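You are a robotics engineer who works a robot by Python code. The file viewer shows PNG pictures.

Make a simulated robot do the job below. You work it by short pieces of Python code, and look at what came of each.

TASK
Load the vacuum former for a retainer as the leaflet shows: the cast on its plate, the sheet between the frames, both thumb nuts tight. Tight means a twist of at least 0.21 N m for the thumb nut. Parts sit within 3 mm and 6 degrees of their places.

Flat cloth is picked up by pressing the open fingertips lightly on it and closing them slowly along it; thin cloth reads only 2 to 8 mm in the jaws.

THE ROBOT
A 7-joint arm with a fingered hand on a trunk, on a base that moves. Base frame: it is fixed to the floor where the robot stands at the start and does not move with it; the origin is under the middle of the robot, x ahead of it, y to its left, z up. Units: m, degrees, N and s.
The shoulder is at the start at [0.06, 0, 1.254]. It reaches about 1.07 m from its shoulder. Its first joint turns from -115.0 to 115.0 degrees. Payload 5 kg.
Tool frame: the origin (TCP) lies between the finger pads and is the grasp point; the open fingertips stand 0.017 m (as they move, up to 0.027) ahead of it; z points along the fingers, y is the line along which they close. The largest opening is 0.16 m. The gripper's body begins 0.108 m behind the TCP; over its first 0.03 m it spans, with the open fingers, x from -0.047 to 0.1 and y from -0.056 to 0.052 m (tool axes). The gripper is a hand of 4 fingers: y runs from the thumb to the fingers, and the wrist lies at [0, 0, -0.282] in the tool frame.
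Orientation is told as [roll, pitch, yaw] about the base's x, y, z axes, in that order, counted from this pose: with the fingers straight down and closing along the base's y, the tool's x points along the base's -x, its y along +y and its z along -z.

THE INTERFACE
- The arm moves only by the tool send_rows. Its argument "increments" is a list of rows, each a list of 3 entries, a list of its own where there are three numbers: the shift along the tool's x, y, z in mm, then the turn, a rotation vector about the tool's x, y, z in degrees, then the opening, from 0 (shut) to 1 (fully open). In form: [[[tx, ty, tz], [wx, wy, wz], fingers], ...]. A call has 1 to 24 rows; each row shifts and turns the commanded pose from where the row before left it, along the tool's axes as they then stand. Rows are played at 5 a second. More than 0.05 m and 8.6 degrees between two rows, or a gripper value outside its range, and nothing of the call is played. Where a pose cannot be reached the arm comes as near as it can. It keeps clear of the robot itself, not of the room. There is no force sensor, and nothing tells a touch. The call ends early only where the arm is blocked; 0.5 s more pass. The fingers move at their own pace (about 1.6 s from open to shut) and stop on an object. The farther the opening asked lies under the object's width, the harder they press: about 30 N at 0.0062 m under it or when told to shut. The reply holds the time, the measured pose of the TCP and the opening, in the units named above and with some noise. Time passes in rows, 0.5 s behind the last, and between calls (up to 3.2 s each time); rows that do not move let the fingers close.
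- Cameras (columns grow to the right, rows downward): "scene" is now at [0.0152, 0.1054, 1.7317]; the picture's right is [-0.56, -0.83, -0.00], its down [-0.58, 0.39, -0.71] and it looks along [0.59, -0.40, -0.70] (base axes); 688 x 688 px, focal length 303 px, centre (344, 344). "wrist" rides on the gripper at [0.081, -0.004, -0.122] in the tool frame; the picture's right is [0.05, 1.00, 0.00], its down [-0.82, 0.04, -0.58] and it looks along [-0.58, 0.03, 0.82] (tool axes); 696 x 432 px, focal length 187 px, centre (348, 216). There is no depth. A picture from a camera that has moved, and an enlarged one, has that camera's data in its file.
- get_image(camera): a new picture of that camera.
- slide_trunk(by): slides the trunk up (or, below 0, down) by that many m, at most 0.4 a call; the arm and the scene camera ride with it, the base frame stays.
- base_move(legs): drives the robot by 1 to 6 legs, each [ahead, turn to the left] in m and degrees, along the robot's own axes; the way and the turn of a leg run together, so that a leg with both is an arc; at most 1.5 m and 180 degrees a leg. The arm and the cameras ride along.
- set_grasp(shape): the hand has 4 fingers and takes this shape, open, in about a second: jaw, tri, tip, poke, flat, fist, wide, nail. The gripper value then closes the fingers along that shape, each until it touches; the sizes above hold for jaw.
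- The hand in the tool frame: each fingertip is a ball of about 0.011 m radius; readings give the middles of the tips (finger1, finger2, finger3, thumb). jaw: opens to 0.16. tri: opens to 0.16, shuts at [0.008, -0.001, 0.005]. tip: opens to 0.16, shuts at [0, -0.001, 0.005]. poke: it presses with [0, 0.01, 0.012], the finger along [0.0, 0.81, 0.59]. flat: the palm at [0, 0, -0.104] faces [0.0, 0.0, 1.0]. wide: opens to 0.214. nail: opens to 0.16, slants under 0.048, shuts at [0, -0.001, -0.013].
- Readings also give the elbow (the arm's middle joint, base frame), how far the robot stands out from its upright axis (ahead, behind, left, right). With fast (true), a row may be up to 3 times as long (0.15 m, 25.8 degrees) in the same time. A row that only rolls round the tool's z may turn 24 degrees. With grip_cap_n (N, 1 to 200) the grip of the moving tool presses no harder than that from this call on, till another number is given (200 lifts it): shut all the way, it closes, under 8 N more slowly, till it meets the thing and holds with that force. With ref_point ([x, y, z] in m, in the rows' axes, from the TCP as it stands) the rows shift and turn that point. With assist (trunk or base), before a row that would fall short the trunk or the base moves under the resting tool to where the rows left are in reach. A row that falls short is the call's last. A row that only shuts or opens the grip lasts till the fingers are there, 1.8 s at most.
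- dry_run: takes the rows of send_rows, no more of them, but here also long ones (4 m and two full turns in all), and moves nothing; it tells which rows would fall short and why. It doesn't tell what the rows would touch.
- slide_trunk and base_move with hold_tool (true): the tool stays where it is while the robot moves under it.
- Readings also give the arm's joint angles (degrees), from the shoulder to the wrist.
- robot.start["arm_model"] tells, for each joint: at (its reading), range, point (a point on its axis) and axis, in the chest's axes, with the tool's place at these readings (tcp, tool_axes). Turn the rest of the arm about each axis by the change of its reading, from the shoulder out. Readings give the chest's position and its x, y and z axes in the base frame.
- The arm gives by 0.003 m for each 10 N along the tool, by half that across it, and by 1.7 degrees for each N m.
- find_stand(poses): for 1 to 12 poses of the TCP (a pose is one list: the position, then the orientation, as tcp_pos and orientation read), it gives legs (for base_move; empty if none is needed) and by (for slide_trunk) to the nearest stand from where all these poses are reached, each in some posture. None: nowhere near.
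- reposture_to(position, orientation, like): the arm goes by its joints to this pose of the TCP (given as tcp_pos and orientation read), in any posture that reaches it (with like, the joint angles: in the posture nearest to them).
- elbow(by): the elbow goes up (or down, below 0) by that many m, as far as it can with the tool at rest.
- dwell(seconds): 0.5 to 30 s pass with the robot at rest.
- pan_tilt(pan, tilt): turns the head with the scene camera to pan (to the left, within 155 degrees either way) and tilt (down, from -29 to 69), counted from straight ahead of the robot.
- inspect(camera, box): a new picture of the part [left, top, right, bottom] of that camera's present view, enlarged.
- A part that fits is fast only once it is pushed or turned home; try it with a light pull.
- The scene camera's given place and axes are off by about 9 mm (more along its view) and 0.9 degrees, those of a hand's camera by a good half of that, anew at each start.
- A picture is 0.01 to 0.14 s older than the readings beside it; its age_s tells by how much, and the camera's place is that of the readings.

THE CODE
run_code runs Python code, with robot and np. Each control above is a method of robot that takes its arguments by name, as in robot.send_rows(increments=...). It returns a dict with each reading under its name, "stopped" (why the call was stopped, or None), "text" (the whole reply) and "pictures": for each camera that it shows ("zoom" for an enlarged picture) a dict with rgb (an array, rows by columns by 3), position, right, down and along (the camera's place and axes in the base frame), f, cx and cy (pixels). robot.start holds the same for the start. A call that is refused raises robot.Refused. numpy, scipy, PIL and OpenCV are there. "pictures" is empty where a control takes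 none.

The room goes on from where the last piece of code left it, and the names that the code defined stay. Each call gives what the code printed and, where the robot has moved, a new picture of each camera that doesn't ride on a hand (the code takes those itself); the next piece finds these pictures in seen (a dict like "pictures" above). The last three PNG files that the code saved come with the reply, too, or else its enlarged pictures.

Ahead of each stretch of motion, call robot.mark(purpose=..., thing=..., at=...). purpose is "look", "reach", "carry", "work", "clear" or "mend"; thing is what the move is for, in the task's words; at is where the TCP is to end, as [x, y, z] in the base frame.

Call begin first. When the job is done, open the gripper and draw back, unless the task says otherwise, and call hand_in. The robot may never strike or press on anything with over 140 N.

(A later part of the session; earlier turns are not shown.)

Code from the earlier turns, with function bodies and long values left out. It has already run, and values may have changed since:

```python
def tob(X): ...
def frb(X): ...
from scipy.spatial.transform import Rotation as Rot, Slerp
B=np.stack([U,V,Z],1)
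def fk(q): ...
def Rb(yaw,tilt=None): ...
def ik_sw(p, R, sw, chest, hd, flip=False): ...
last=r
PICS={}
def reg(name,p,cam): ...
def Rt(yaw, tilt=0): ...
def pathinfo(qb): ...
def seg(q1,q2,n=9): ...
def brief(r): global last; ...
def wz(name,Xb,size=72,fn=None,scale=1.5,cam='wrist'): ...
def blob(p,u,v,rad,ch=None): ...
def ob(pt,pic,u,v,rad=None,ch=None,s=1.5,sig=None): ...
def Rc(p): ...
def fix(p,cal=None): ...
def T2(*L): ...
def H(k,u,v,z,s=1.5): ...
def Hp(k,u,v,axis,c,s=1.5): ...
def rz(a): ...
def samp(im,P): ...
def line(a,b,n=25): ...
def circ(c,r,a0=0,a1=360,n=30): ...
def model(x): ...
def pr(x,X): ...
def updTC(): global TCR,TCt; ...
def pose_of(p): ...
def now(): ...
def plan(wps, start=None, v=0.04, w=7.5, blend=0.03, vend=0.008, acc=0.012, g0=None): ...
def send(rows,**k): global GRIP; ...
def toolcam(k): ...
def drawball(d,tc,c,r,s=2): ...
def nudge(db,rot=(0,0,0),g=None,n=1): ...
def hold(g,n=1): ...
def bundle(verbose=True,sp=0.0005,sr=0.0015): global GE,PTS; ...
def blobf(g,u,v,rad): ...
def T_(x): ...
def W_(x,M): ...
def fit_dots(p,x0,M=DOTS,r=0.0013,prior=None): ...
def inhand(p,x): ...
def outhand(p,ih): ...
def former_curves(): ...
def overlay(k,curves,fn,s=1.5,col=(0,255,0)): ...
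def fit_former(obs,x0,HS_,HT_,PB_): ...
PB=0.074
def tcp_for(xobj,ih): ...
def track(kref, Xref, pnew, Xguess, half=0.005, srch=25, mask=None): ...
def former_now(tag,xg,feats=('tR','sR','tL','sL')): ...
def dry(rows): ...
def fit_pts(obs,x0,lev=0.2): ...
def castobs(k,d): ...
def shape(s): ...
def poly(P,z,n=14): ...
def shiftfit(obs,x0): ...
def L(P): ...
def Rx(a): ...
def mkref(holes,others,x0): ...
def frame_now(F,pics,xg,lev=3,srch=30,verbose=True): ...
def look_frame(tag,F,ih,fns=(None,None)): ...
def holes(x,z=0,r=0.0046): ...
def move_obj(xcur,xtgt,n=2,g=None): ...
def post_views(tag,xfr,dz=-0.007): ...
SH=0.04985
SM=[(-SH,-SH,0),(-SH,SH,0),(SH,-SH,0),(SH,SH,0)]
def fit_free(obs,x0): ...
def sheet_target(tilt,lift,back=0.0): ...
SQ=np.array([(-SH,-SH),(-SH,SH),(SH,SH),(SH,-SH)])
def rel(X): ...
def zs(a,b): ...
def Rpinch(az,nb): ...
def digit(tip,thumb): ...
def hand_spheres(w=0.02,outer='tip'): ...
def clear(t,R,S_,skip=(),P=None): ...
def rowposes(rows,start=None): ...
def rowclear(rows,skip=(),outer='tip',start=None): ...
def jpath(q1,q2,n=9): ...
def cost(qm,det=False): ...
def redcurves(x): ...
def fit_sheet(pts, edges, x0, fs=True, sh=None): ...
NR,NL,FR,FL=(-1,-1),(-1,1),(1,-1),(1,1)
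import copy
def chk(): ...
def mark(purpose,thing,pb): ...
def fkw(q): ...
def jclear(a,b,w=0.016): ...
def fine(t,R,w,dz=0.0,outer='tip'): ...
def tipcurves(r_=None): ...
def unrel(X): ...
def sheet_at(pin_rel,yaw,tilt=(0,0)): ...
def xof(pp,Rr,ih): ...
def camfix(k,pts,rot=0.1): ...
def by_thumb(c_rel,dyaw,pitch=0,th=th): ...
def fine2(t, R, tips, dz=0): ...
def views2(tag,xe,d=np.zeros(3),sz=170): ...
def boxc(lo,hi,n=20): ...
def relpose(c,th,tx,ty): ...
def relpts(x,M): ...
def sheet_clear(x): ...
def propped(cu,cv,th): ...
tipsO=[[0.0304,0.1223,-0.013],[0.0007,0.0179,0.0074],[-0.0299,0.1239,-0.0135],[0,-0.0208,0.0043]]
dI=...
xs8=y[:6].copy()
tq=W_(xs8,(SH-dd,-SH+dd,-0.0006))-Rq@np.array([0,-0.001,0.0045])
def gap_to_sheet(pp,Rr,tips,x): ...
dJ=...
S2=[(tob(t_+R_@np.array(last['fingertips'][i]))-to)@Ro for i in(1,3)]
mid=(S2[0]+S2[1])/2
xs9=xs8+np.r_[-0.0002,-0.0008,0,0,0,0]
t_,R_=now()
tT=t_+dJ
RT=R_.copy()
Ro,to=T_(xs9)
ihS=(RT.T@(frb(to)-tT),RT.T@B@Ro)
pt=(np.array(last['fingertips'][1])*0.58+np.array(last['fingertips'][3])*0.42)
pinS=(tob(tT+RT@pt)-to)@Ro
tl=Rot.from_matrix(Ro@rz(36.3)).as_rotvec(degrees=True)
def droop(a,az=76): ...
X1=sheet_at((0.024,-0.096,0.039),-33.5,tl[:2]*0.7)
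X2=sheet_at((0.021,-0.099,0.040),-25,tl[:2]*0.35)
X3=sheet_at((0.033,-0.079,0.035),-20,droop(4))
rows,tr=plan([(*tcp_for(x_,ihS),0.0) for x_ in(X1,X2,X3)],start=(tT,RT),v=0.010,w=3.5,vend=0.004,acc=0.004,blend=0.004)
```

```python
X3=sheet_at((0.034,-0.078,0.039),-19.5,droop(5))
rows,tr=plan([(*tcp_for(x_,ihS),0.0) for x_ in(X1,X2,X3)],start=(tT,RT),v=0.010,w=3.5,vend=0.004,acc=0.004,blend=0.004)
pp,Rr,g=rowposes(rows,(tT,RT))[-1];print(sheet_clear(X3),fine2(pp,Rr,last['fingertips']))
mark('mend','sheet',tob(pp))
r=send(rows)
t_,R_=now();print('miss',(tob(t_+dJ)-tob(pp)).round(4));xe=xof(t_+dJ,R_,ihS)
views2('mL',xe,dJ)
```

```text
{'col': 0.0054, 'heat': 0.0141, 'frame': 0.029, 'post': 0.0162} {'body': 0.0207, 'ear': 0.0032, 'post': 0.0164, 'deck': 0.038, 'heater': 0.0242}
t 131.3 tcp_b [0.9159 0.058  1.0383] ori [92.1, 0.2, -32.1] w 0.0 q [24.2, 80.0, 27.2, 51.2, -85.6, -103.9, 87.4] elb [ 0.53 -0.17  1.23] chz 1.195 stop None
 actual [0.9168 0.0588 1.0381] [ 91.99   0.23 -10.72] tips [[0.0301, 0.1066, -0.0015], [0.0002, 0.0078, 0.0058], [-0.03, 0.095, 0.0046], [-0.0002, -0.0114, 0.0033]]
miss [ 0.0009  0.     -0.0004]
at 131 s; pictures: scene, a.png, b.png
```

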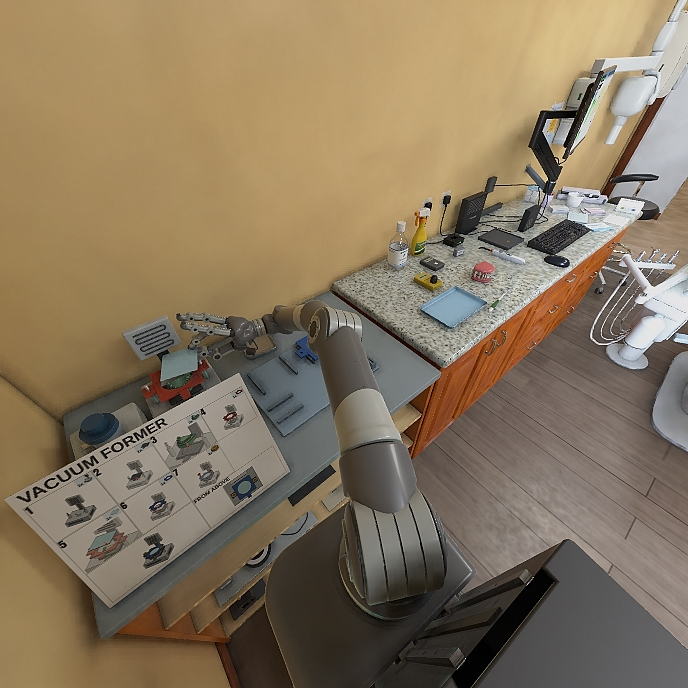

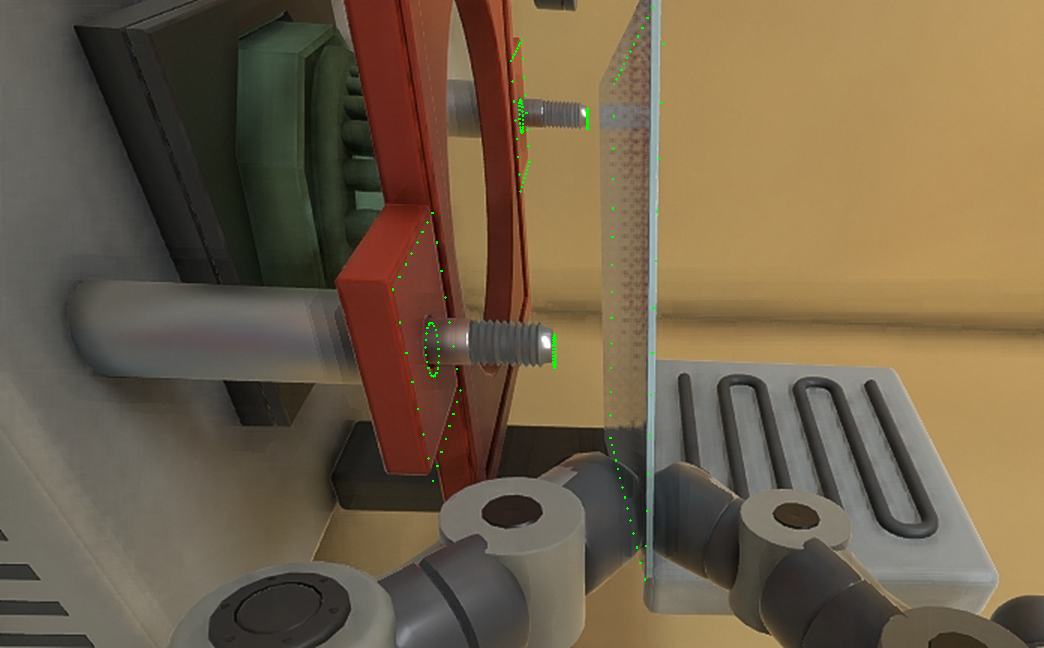

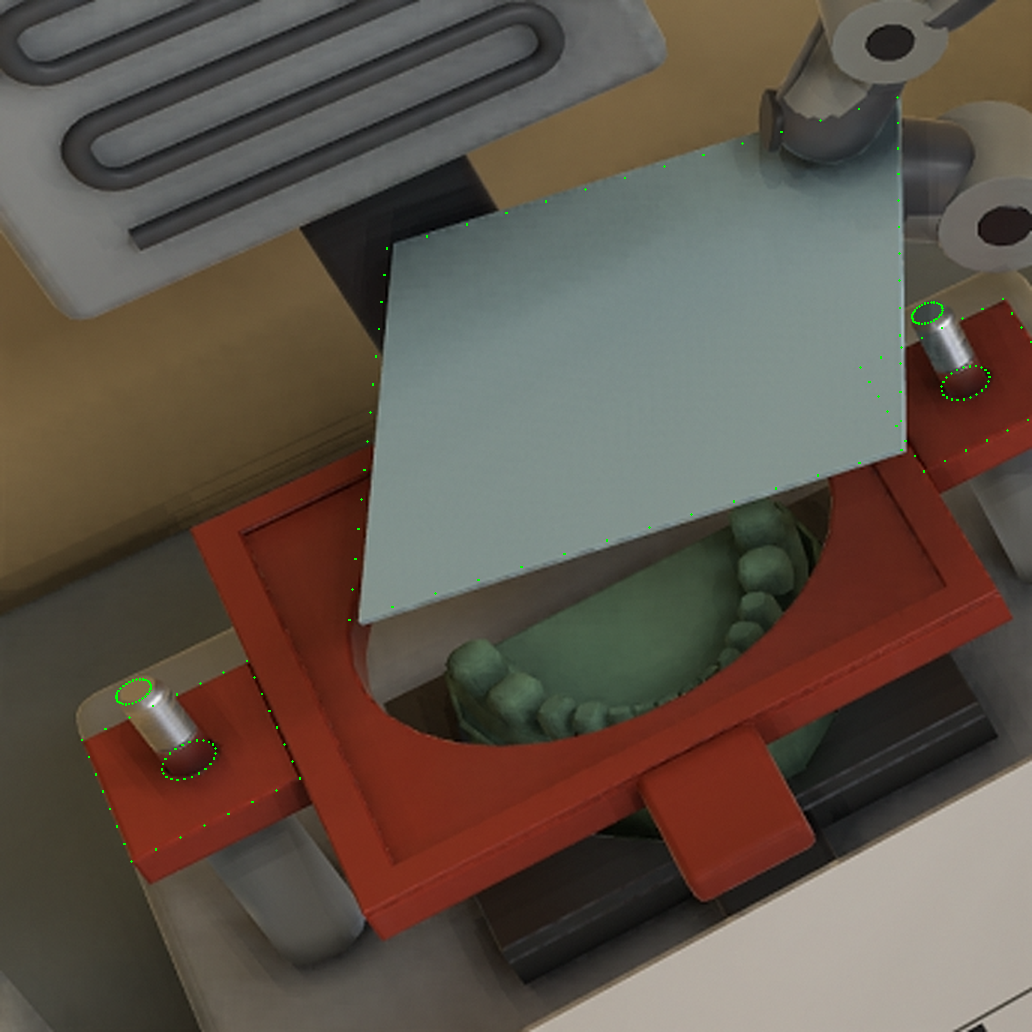

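```python
dL=camfix('mL',[(unrel((-.018,-.0885,0)),388,283),(unrel((.018,-.0885,0)),429,474),(unrel((-.018,-.059,0)),428,205),(np.array([0.8806,0.0671,1.0178]),554,346),(np.array([0.8836,0.2147,1.0178]),586,116)])
pts=[(*FR,'mL',653,579),(*NL,'mL',603,84),(*NL,'mLs',358,622),(*NR,'mLs',905,450),(*FL,'mLs',392,243)]
edges=[(NR,FR,'mL',660,0),(NR,NL,'mL',643,0),(NL,FL,'mL',607,425),(NR,FR,'mLs',900,110),(FL,FR,'mLs',757,131)]
y,res=fit_sheet(pts,edges,xe,fs=False);print(y,res);xsA=y[:6].copy()
print(relpts(xsA,SM).round(4),sheet_clear(xsA));Ro,to=T_(xsA);n_=Ro[:,2];print(n_,np.degrees(np.arccos(n_[2])))
t_,R_=now();tT=t_+dL;RT=R_.copy();ihS=(RT.T@(frb(to)-tT),RT.T@B@Ro)
for i in(1,3): X=tob(tT+RT@np.array(last['fingertips'][i]));print(rel(X),(X-to)@Ro)
print('normal in tool',RT.T@frb(n_),'hand az',np.degrees(np.arctan2(*tob(RT[:,2])[1::-1])))
th=np.array(last['fingertips'][3])
def by_thumb(c_rel,dyaw,pitch=0):
    R=B@rz(dyaw)@B.T@RT@Rx(pitch);return tob(frb(unrel(c_rel))-R@th),R
for dy in(0,1,2):
  for c_ in[(0.036,-0.071,0.012),(0.036,-0.0735,0.002),(0.038,-0.071,0.012),(0.038,-0.0735,0.002)]:
    tb,Rn=by_thumb(c_,dy);x_=xof(frb(tb),Rn,ihS);print(dy,c_,sheet_clear(x_),relpts(x_,[(-SH,SH,0)]).round(4),fine2(frb(tb),Rn,last['fingertips']))
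```

```text
mL camera shift [-0.6 -1.3 -2.1] [ 0.4 -1.4  0.6  1.4  0.9  1.1 -2.3 -0.2  0.5 -1.1 -0.3 -0.3 -0.7]
[  0.8946   0.114    1.0309  -6.1993  -0.8541 -21.1265   0.0499] [-0.4 -0.2  0.3 -0.1  0.8  1.2 -0.6  0.3  1.2 -0.3 -1.5  2.5  2.1  0.8
 -0.8  0. ]
[[-0.0514 -0.0564  0.038 ]
 [-0.0173  0.0367  0.0278]
 [ 0.0423 -0.0903  0.0415]
 [ 0.0764  0.0028  0.0312]] {'col': 0.0036, 'heat': 0.0134, 'frame': 0.0268, 'post': 0.0166}
[0.0052 0.1083 0.9941] 6.222396376346012
[ 0.0359 -0.0774  0.0478] [ 0.0397 -0.0406  0.0077]
[ 0.036  -0.0792  0.0285] [ 0.0397 -0.0403 -0.0117]
normal in tool [0.0191 0.9897 0.1418] hand az 79.2712688372492
0 (0.036, -0.071, 0.012) {'col': 0.0035, 'heat': 0.0292, 'frame': 0.0101, 'post': 0.0028} [[-0.0172  0.045   0.0113]] {'body': 0.0031, 'ear': 0.0013, 'post': 0.0161, 'deck': 0.02, 'heater': 0.0134}
0 (0.036, -0.0735, 0.002) {'col': 0.0035, 'heat': 0.0387, 'frame': 0.0001, 'post': 0.0003} [[-0.0172  0.0425  0.0013]] {'body': 0.0015, 'ear': 0.0013, 'post': 0.0165, 'deck': 0.0155, 'heater': 0.0157}
0 (0.038, -0.071, 0.012) {'col': 0.0015, 'heat': 0.0286, 'frame': 0.0101, 'post': 0.0035} [[-0.0152  0.045   0.0113]] {'body': 0.0031, 'ear': 0.0032, 'post': 0.0181, 'deck': 0.02, 'heater': 0.0127}
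0 (0.038, -0.0735, 0.002) {'col': 0.0015, 'heat': 0.0382, 'frame': 0.0001, 'post': 0.001} [[-0.0152  0.0425  0.0013]] {'body': 0.0015, 'ear': 0.003, 'post': 0.0185, 'deck': 0.0155, 'heater': 0.015}
1 (0.036, -0.071, 0.012) {'col': 0.005, 'heat': 0.0294, 'frame': 0.0101, 'post': 0.0023} [[-0.0192  0.044   0.0113]] {'body': 0.0031, 'ear': 0.0017, 'post': 0.0163, 'deck': 0.0202, 'heater': 0.0128}
1 (0.036, -0.0735, 0.002) {'col': 0.005, 'heat': 0.039, 'frame': 0.0001, 'post': 0.0} [[-0.0192  0.0415  0.0013]] {'body': 0.0015, 'ear': 0.0017, 'post': 0.0167, 'deck': 0.0158, 'heater': 0.0152}
1 (0.038, -0.071, 0.012) {'col': 0.003, 'heat': 0.0288, 'frame': 0.0101, 'post': 0.0029} [[-0.0172  0.044   0.0113]] {'body': 0.0031, 'ear': 0.0036, 'post': 0.0183, 'deck': 0.0202, 'heater': 0.0121}
1 (0.038, -0.0735, 0.002) {'col': 0.003, 'heat': 0.0384, 'frame': 0.0001, 'post': 0.0004} [[-0.0172  0.0415  0.0013]] {'body': 0.0015, 'ear': 0.0034, 'post': 0.0187, 'deck': 0.0158, 'heater': 0.0145}
2 (0.036, -0.071, 0.012) {'col': 0.0064, 'heat': 0.0297, 'frame': 0.0101, 'post': 0.0017} [[-0.0212  0.043   0.0113]] {'body': 0.0031, 'ear': 0.0021, 'post': 0.0165, 'deck': 0.0205, 'heater': 0.0123}
2 (0.036, -0.0735, 0.002) {'col': 0.0064, 'heat': 0.0392, 'frame': 0.0001, 'post': 0.0} [[-0.0212  0.0405  0.0013]] {'body': 0.0015, 'ear': 0.002, 'post': 0.0169, 'deck': 0.0161, 'heater': 0.0146}
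2 (0.038, -0.071, 0.012) {'col': 0.0044, 'heat': 0.0291, 'frame': 0.0101, 'post': 0.0023} [[-0.0192  0.043   0.0113]] {'body': 0.0031, 'ear': 0.004, 'post': 0.0185, 'deck': 0.0205, 'heater': 0.0116}
2 (0.038, -0.0735, 0.002) {'col': 0.0044, 'heat': 0.0386, 'frame': 0.0001, 'post': 0.0} [[-0.0192  0.0405  0.0013]] {'body': 0.0015, 'ear': 0.0038, 'post': 0.0188, 'deck': 0.0161, 'heater': 0.014}
at 131 s; pictures: none, as the robot has not moved
```

```python
wps=[(*by_thumb((0.037,-0.070,0.020),0.5),0),(*by_thumb((0.0372,-0.0703,0.012),0.5),0),(*by_thumb((0.0372,-0.072,0.005),0.5),0)]
rows,tr=plan(wps,start=(tT,RT),v=0.007,w=2.5,vend=0.003,acc=0.003,blend=0.003)
for pp,Rr,g in rowposes(rows,(tT,RT)): print(sheet_clear(xof(pp,Rr,ihS)),fine2(pp,Rr,last['fingertips']))
mark('mend','sheet',tob(pp))
r=send(rows)
t_,R_=now();print('miss',(tob(t_+dL)-tob(pp)).round(4));xe=xof(t_+dL,R_,ihS)
views2('mM',xe,dL)
```

```text
{'col': 0.0035, 'heat': 0.0153, 'frame': 0.0246, 'post': 0.0148} {'body': 0.018, 'ear': 0.0021, 'post': 0.0176, 'deck': 0.0352, 'heater': 0.0189}
{'col': 0.0034, 'heat': 0.019, 'frame': 0.0206, 'post': 0.0113} {'body': 0.0123, 'ear': 0.0017, 'post': 0.0171, 'deck': 0.0296, 'heater': 0.0145}
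{'col': 0.0032, 'heat': 0.0243, 'frame': 0.015, 'post': 0.0067} {'body': 0.0061, 'ear': 0.0023, 'post': 0.0171, 'deck': 0.0234, 'heater': 0.0119}
{'col': 0.0031, 'heat': 0.0293, 'frame': 0.0097, 'post': 0.0033} {'body': 0.0024, 'ear': 0.0025, 'post': 0.0173, 'deck': 0.0195, 'heater': 0.0122}
{'col': 0.0031, 'heat': 0.0329, 'frame': 0.006, 'post': 0.0025} {'body': 0.0009, 'ear': 0.0027, 'post': 0.0175, 'deck': 0.0175, 'heater': 0.0129}
{'col': 0.0031, 'heat': 0.0356, 'frame': 0.0031, 'post': 0.0019} {'body': 0.0005, 'ear': 0.0029, 'post': 0.0175, 'deck': 0.0165, 'heater': 0.0136}
t 132.8 tcp_b [0.9156 0.0661 1.0149] ori [92.1, 0.3, -31.5] w 0.0 q [23.0, 83.0, 26.9, 48.5, -85.6, -104.5, 87.1] elb [ 0.53 -0.17  1.21] chz 1.195 stop None
 actual [0.9154 0.0669 1.0153] [ 92.14   0.18 -10.2 ] tips [[0.0301, 0.1066, -0.0015], [0.0002, 0.0078, 0.0058], [-0.03, 0.095, 0.0046], [0.0, -0.0107, 0.0029]]
miss [-0.0028  0.0008  0.0007]
at 133 s; pictures: scene, a.png, b.png
```

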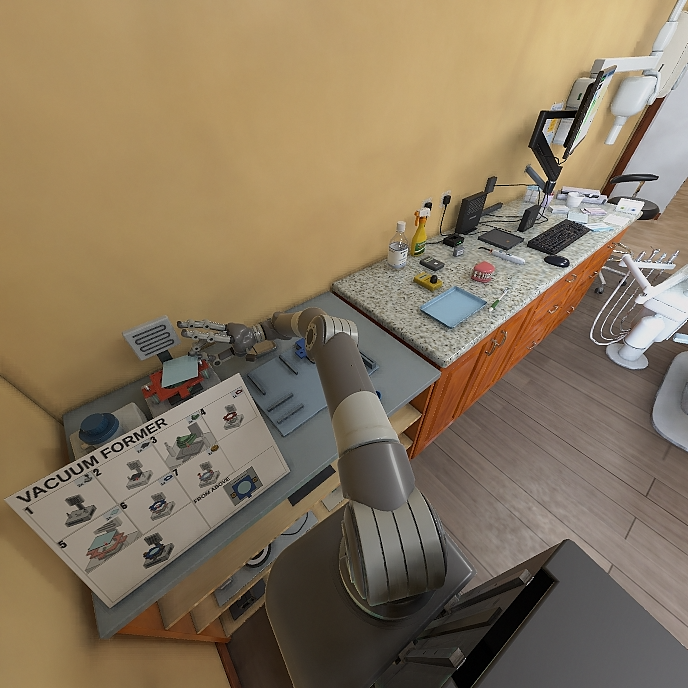

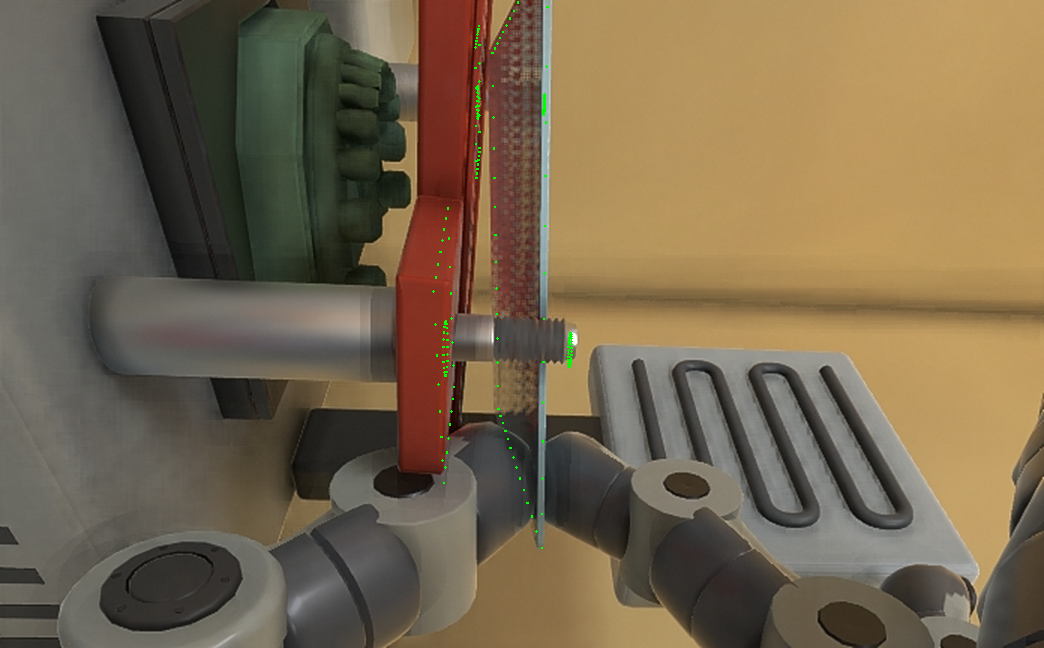

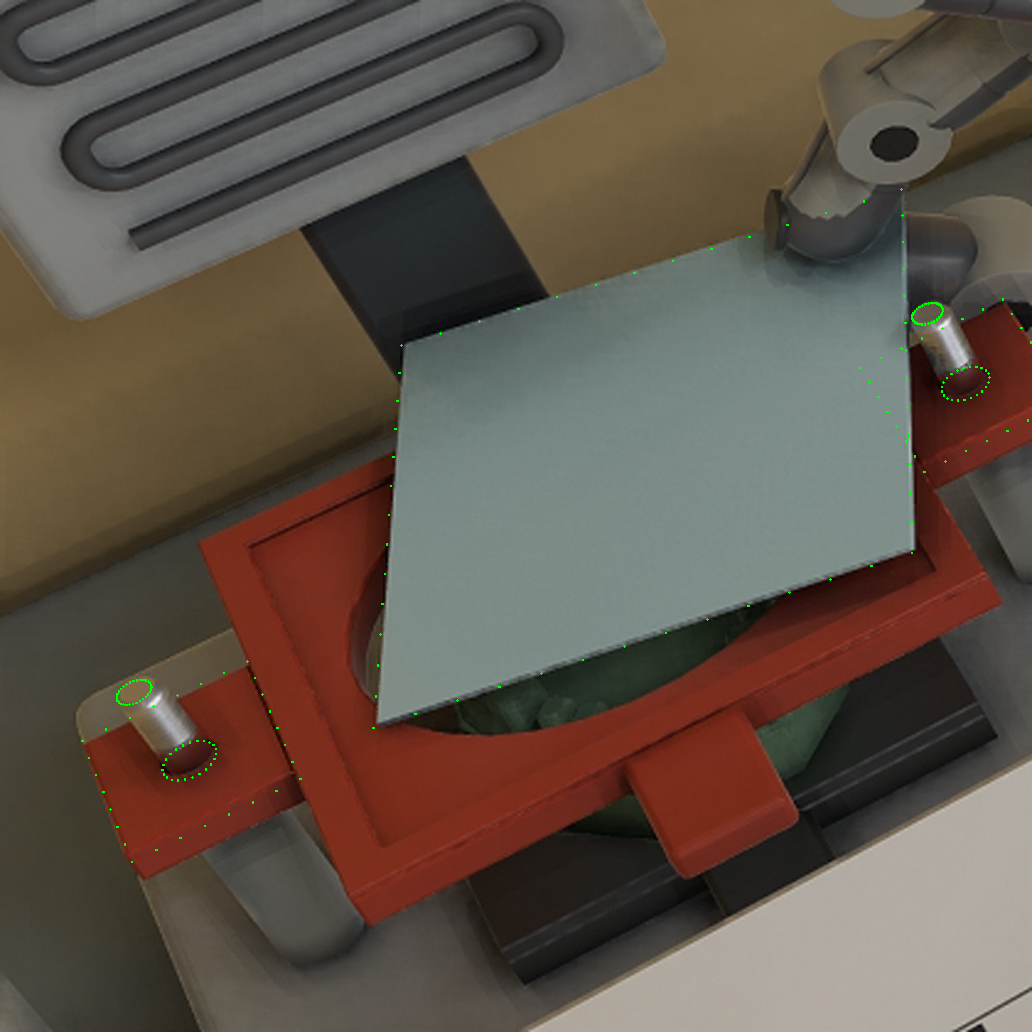

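```python
t_,R_=now();tb=tob(t_)+[0.003,-0.0013,0]
mark('mend','sheet',tb)
r=send(nudge([3,-1.3,0],n=2))
t2,R_=now();print('moved',(tob(t2)-tob(t_)).round(4));xe=xof(t2+dL,R_,ihS);print(sheet_clear(xe),fine2(t2+dL,R_,last['fingertips']))
views2('mN',xe,dL)
```

```text
t 133.5 tcp_b [0.92   0.0662 1.0147] ori [91.9, 0.2, -31.4] w 0.0 q [22.6, 83.7, 27.1, 46.9, -85.7, -104.9, 88.2] elb [ 0.53 -0.16  1.2 ] chz 1.1949 stop None
 actual [0.9202 0.0659 1.0147] [ 92.09   0.19 -10.2 ] tips [[0.0301, 0.1066, -0.0015], [0.0002, 0.0078, 0.0058], [-0.03, 0.095, 0.0046], [0.0, -0.0107, 0.0029]]
moved [ 0.0048 -0.0009 -0.0006]
{'col': 0.0011, 'heat': 0.0349, 'frame': 0.0033, 'post': 0.0024} {'body': 0.0012, 'ear': 0.0049, 'post': 0.0195, 'deck': 0.0165, 'heater': 0.0132}
at 134 s; pictures: scene, a.png, b.png
```

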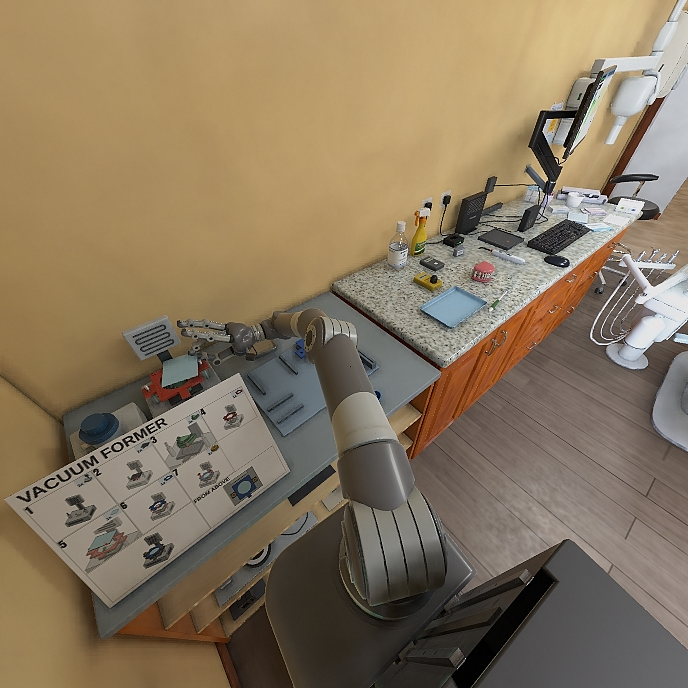

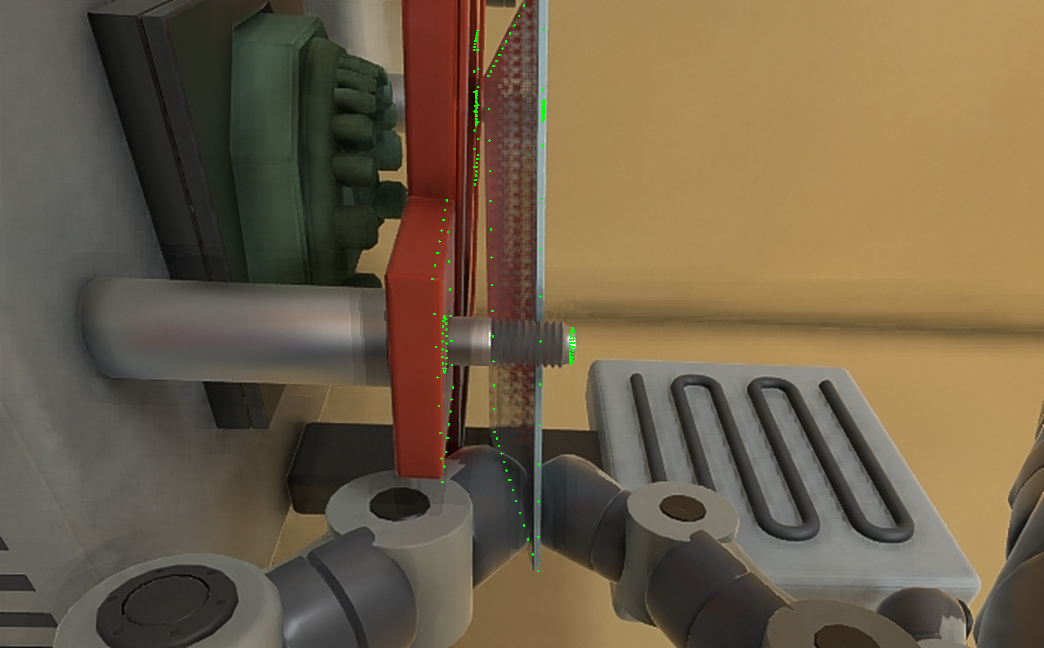

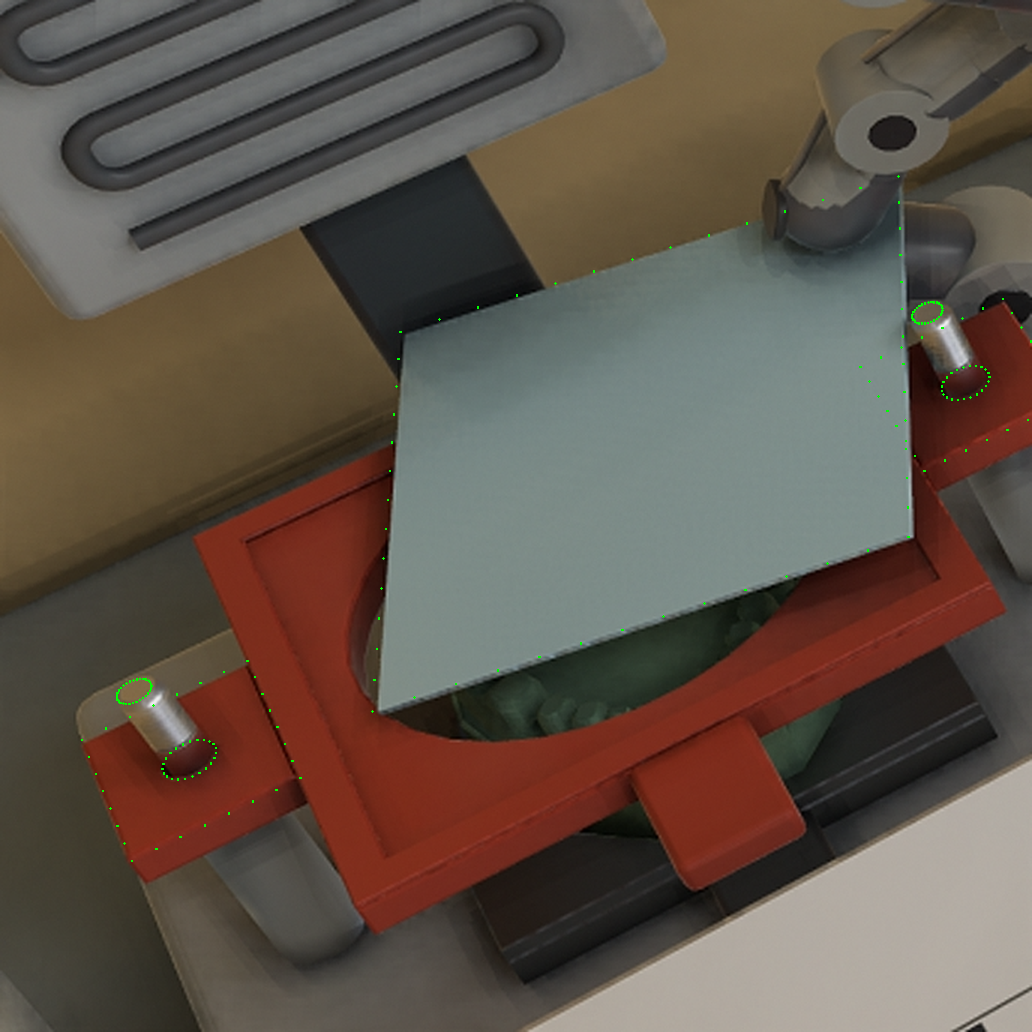

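```python
t_,R_=now();p_=tob(t_+dL)
rows=nudge([-0.7,-1.5,0],g=0.04)+nudge([-0.7,-2.5,-2],g=0.09)+nudge([0,-2,-3.5],g=0.10)+nudge([0,-2,-3],g=0.10)
for pp,Rr,g in rowposes(rows,(t_+dL,R_)):
    tp_=copy.deepcopy(tipsO);tp_[3][1]=-0.013-0.078*g;print(rel(tob(pp+Rr@np.array(tp_[3]))).round(4),fine2(pp,Rr,tp_),round(clear(pp,Rr,hand_spheres(0.016))['bench'],3))
mark('mend','sheet',tob(pp))
r=send(rows)
xflat=relpose((0.0145,-0.021,0.0025),19.5,0,0)
views2('mO',xflat,dL)
```

```text
[ 0.0385 -0.0724  0.0004] {'body': 0.0004, 'ear': 0.0038, 'post': 0.0191, 'deck': 0.0166, 'heater': 0.0309} 0.03
[ 0.0378 -0.0747 -0.0055] {'body': 0.0027, 'ear': 0.0036, 'post': 0.0189, 'deck': 0.0167, 'heater': 0.033} 0.028
[ 0.0379 -0.0767 -0.0098] {'body': 0.0049, 'ear': 0.0046, 'post': 0.0196, 'deck': 0.0152, 'heater': 0.0349} 0.025
[ 0.0379 -0.0787 -0.0128] {'body': 0.0075, 'ear': 0.0074, 'post': 0.0204, 'deck': 0.014, 'heater': 0.0369} 0.022
t 134.8 tcp_b [0.9191 0.0562 1.0051] ori [92.0, 0.2, -31.4] w 0.0169 q [23.0, 85.2, 27.0, 45.2, -85.7, -106.1, 88.9] elb [ 0.53 -0.16  1.19] chz 1.195 stop None
 actual [0.9187 0.0591 1.0048] [ 91.99   0.3  -10.23] tips [[0.0302, 0.1203, -0.0111], [-0.0008, 0.0178, 0.0061], [-0.0299, 0.1189, -0.0105], [-0.0004, -0.0199, 0.0045]]
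at 135 s; pictures: scene, a.png, b.png
```

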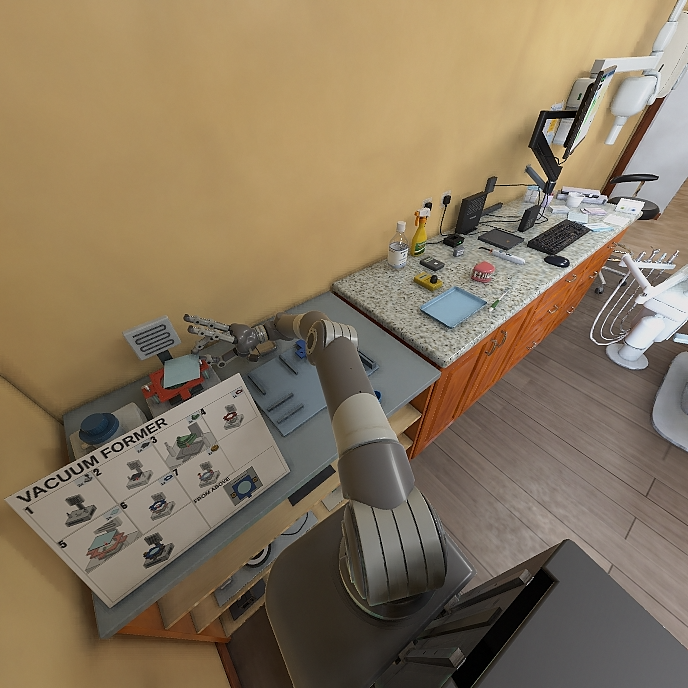

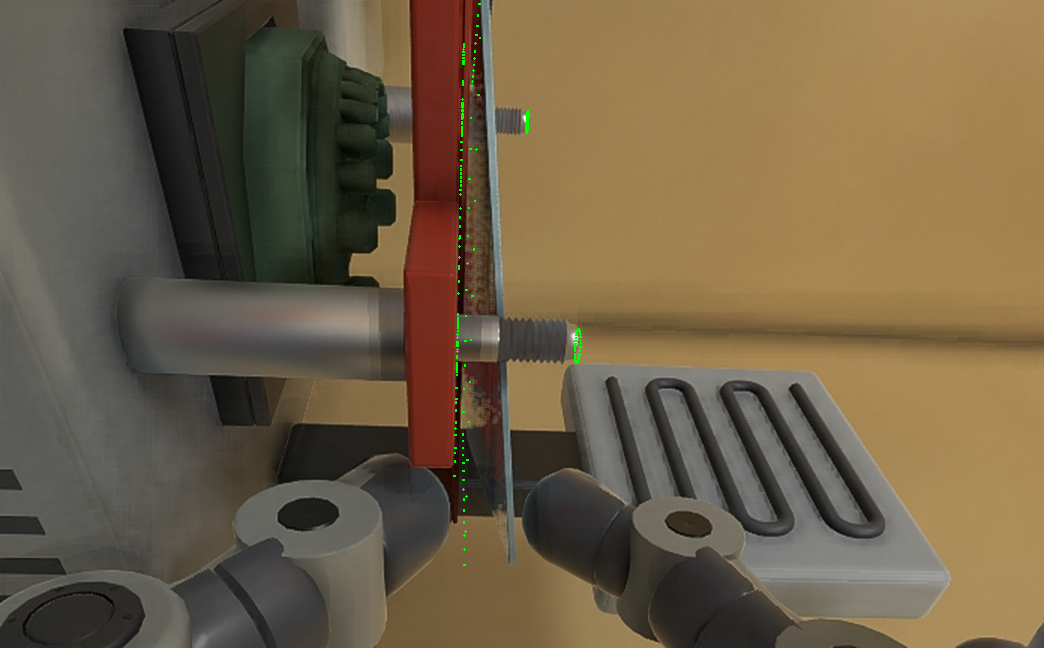

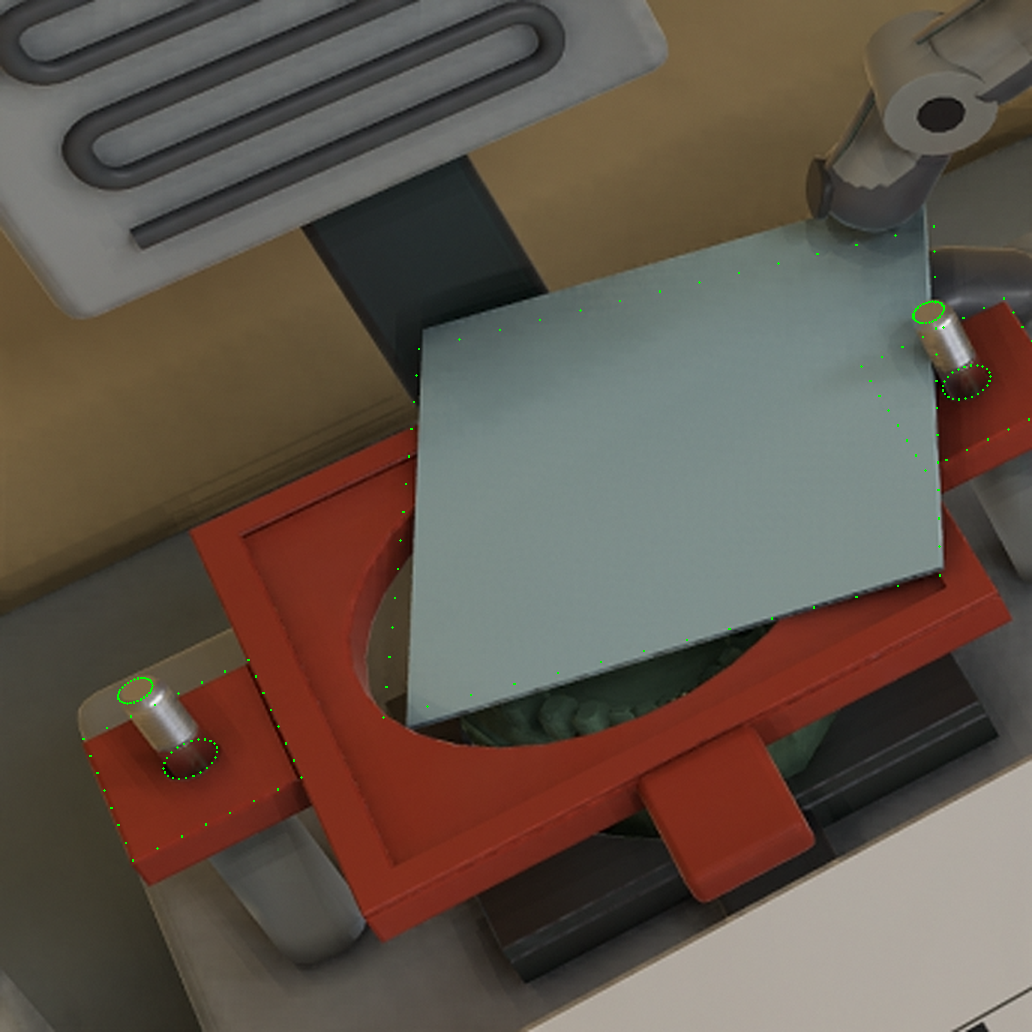

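```python
dO=camfix('mO',[(unrel((-.018,-.0885,0)),455,273),(unrel((.018,-.0885,0)),453,466),(unrel((-.018,-.059,0)),459,202),(np.array([0.8806,0.0671,1.0178]),579,343),(np.array([0.8836,0.2147,1.0178]),528,121)])
pts=[(*FR,'mO',515,563),(*NL,'mOs',406,727),(*NR,'mOs',941,568),(*FL,'mOs',422,329)]
edges=[(NR,FR,'mO',490,0),(NR,FR,'mO',504,310),(NL,FL,'mO',467,430),(NR,FR,'mOs',923,215),(FL,FR,'mOs',806,219)]
y,res=fit_sheet(pts,edges,xflat,fs=False);print(y,res);xsB=y[:6].copy()
print(relpts(xsB,SM).round(4),sheet_clear(xsB));Ro,to=T_(xsB);n_=Ro[:,2];print(n_,np.degrees(np.arccos(n_[2])),'NL r',np.hypot(*relpts(xsB,[(-SH,SH,0)])[0,:2]))
print('post in sheet',(unrel((0,-PB,0.008))-to)@Ro)
t_,R_=now();tT=t_+dO;RT=R_.copy()
for i in(1,3): X=tob(tT+RT@np.array(last['fingertips'][i]));print(rel(X),(X-to)@Ro)
wz('mO2',unrel((0,-PB,0.008)),size=60,fn='a.png')
wz('mO2s',unrel((-0.015,0.035,0.0)),size=30,fn='b.png',cam='scene')
```

```text
mO camera shift [-0.2 -2.9 -1.8] [ 2.2  0.6  0.4  2.5 -0.   0.5 -2.8 -2.9 -0.6 -1.6 -0.4 -0.9 -0.6]
[  0.898    0.1183   1.0008  -5.7874  -4.6483 -21.3353   0.0498] [ 0.8  1.5 -0.8  1.2 -1.1 -1.4  1.   1.3 -0.8 -0.2  2.6 -0.6 -0.7 -0. ]
[[-0.0482 -0.0521  0.0038]
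 [-0.0134  0.041  -0.0045]
 [ 0.045  -0.086   0.0135]
 [ 0.0798  0.007   0.0052]] {'col': 0.0001, 'heat': 0.0382, 'frame': -0.0003, 'post': 0.0}
[-0.0605  0.1133  0.9917] 7.380122389309407 NL r 0.04312608789531882
post in sheet [ 0.0031 -0.0538 -0.0013]
[ 0.0393 -0.079   0.0248] [ 0.0432 -0.0462  0.0123]
[ 0.0387 -0.0792 -0.013 ] [ 0.0389 -0.0435 -0.0251]
at 135 s; pictures: a.png, b.png
```

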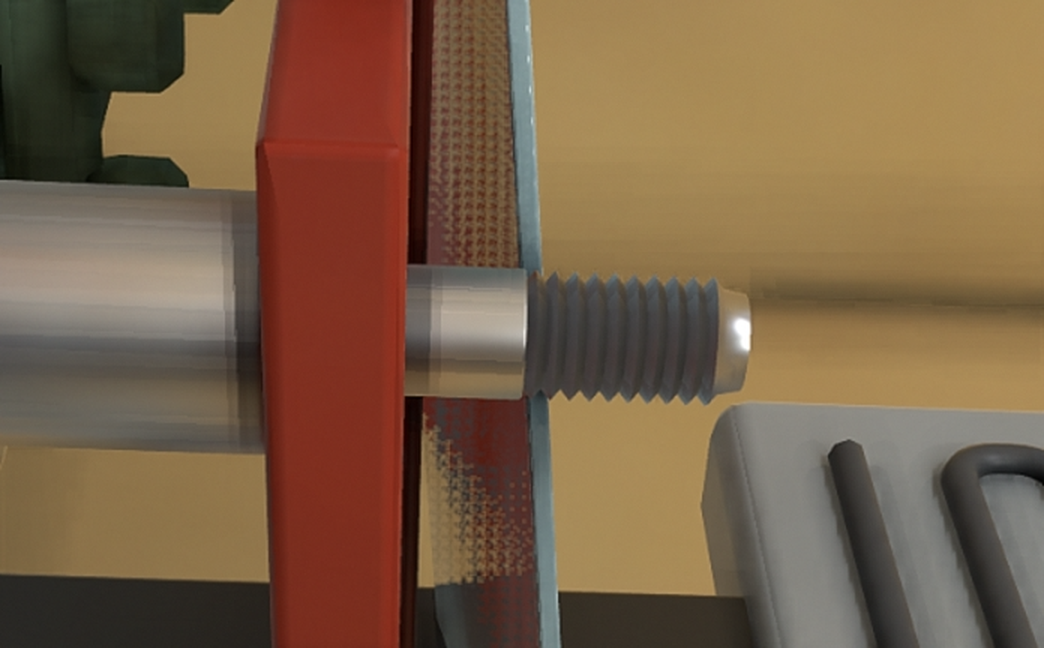

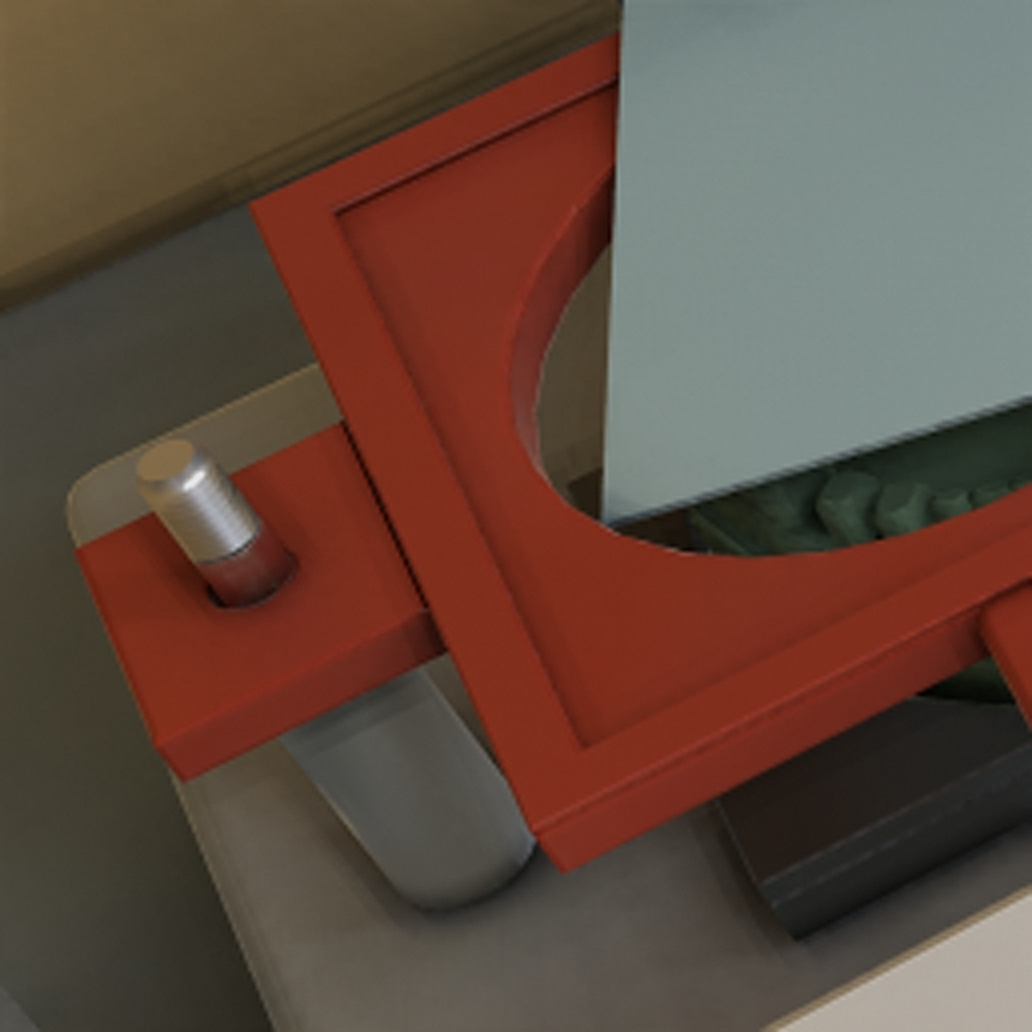

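```python
tq=W_(xsB,(0.0425,-0.0445,-0.0006))-RT@np.array([0,-0.001,0.0045])
d_=(tob(tq)-tob(tT))*1e3;print(d_)
mark('mend','sheet',tob(tq))
r=send(nudge(d_,n=2))
t_,R_=now();print('miss',(tob(t_+dO)-tob(tq)).round(4))
views2('mP',xsB,dO)
```

```text
[1.8447 1.1327 5.8578]
t 135.5 tcp_b [0.9208 0.0572 1.0105] ori [92.0, 0.2, -31.4] w 0.0146 q [22.8, 84.8, 27.1, 45.1, -85.6, -106.0, 89.3] elb [ 0.53 -0.16  1.19] chz 1.195 stop None
 actual [0.9201 0.0588 1.0112] [ 91.99   0.12 -10.26] tips [[0.0299, 0.124, -0.0157], [0.0001, 0.0189, 0.007], [-0.0298, 0.1243, -0.0154], [-0.0004, -0.0199, 0.0045]]
miss [-0.0004 -0.0014  0.0005]
at 136 s; pictures: scene, a.png, b.png
```

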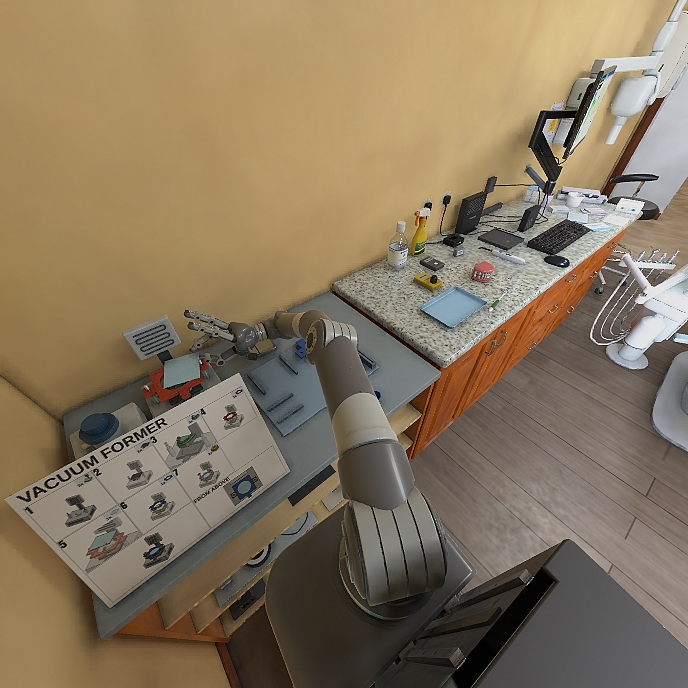

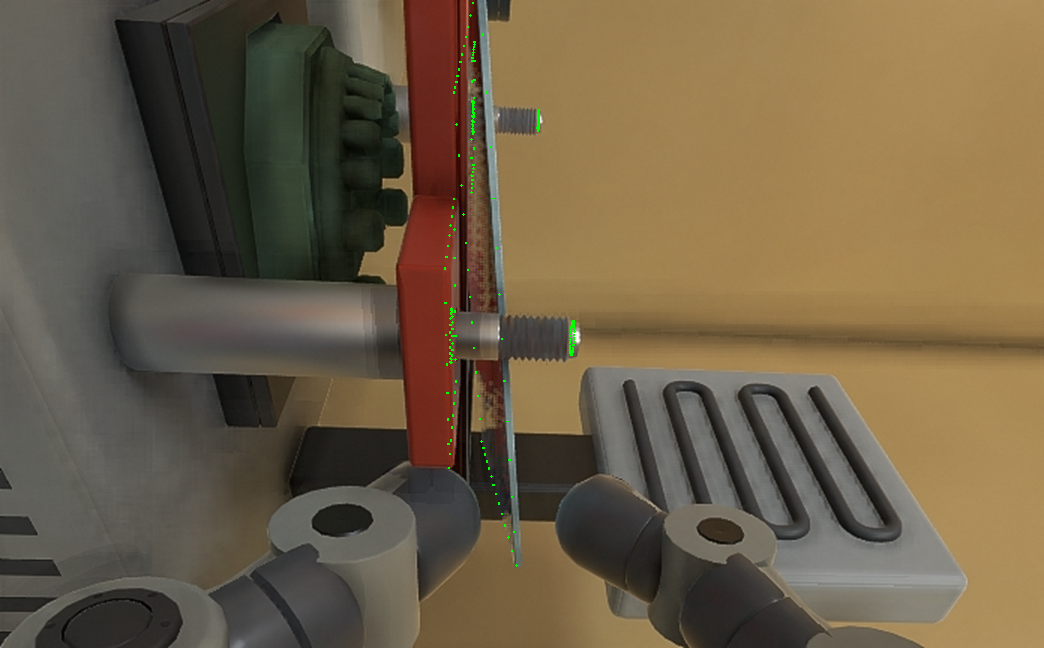

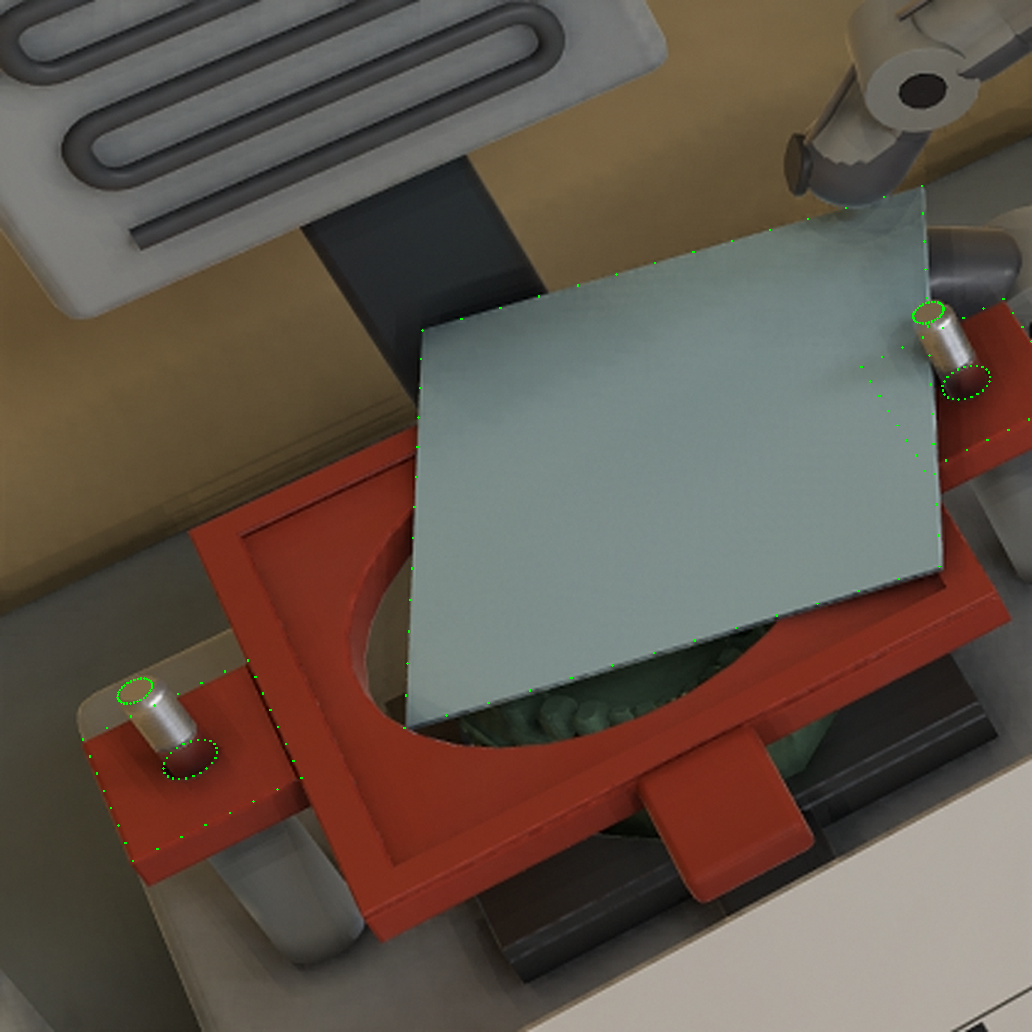

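```python
dP=camfix('mP',[(unrel((-.018,-.0885,0)),449,266),(unrel((.018,-.0885,0)),453,466),(unrel((-.018,-.059,0)),458,197),(np.array([0.8806,0.0671,1.0178]),579,338),(np.array([0.8836,0.2147,1.0178]),541,121)])
t_,R_=now();t_=t_+dP;Ro,to=T_(xsB)
for tp_ in([0.0002,0.0078,0.0058],[0,-0.011,0.0031]): print((tob(t_+R_@np.array(tp_))-to)@Ro)
print(rel(tob(t_)),rel(tob(last['tcp_pos'])))
wz('mP2s',tob(t_),size=24,cam='scene')
cs=[]
for i,rad in((1,.010),(3,.013)):
    c_=t_+R_@np.array(last['fingertips'][i]);q_=fix(PICS['mP2s']);a=np.radians(np.arange(0,360,10));cs.append(c_+rad*(np.outer(np.cos(a),q_['right'])+np.outer(np.sin(a),q_['down'])))
overlay('mP2s',cs+[W_(xsB,poly(SQ,0,40))],'b.png')
```

```text
mP camera shift [ 0.2 -2.8 -2.5] [ 0.9  0.7 -0.1  0.8  0.3  0.1 -1.8 -0.9  0.8 -1.6 -0.3 -0.9 -0.8]
[ 0.0434 -0.0454  0.008 ]
[ 0.0421 -0.0458 -0.011 ]
[ 0.0394 -0.0843  0.0124] [ 0.0399 -0.0832  0.0142]
at 136 s; pictures: b.png
```

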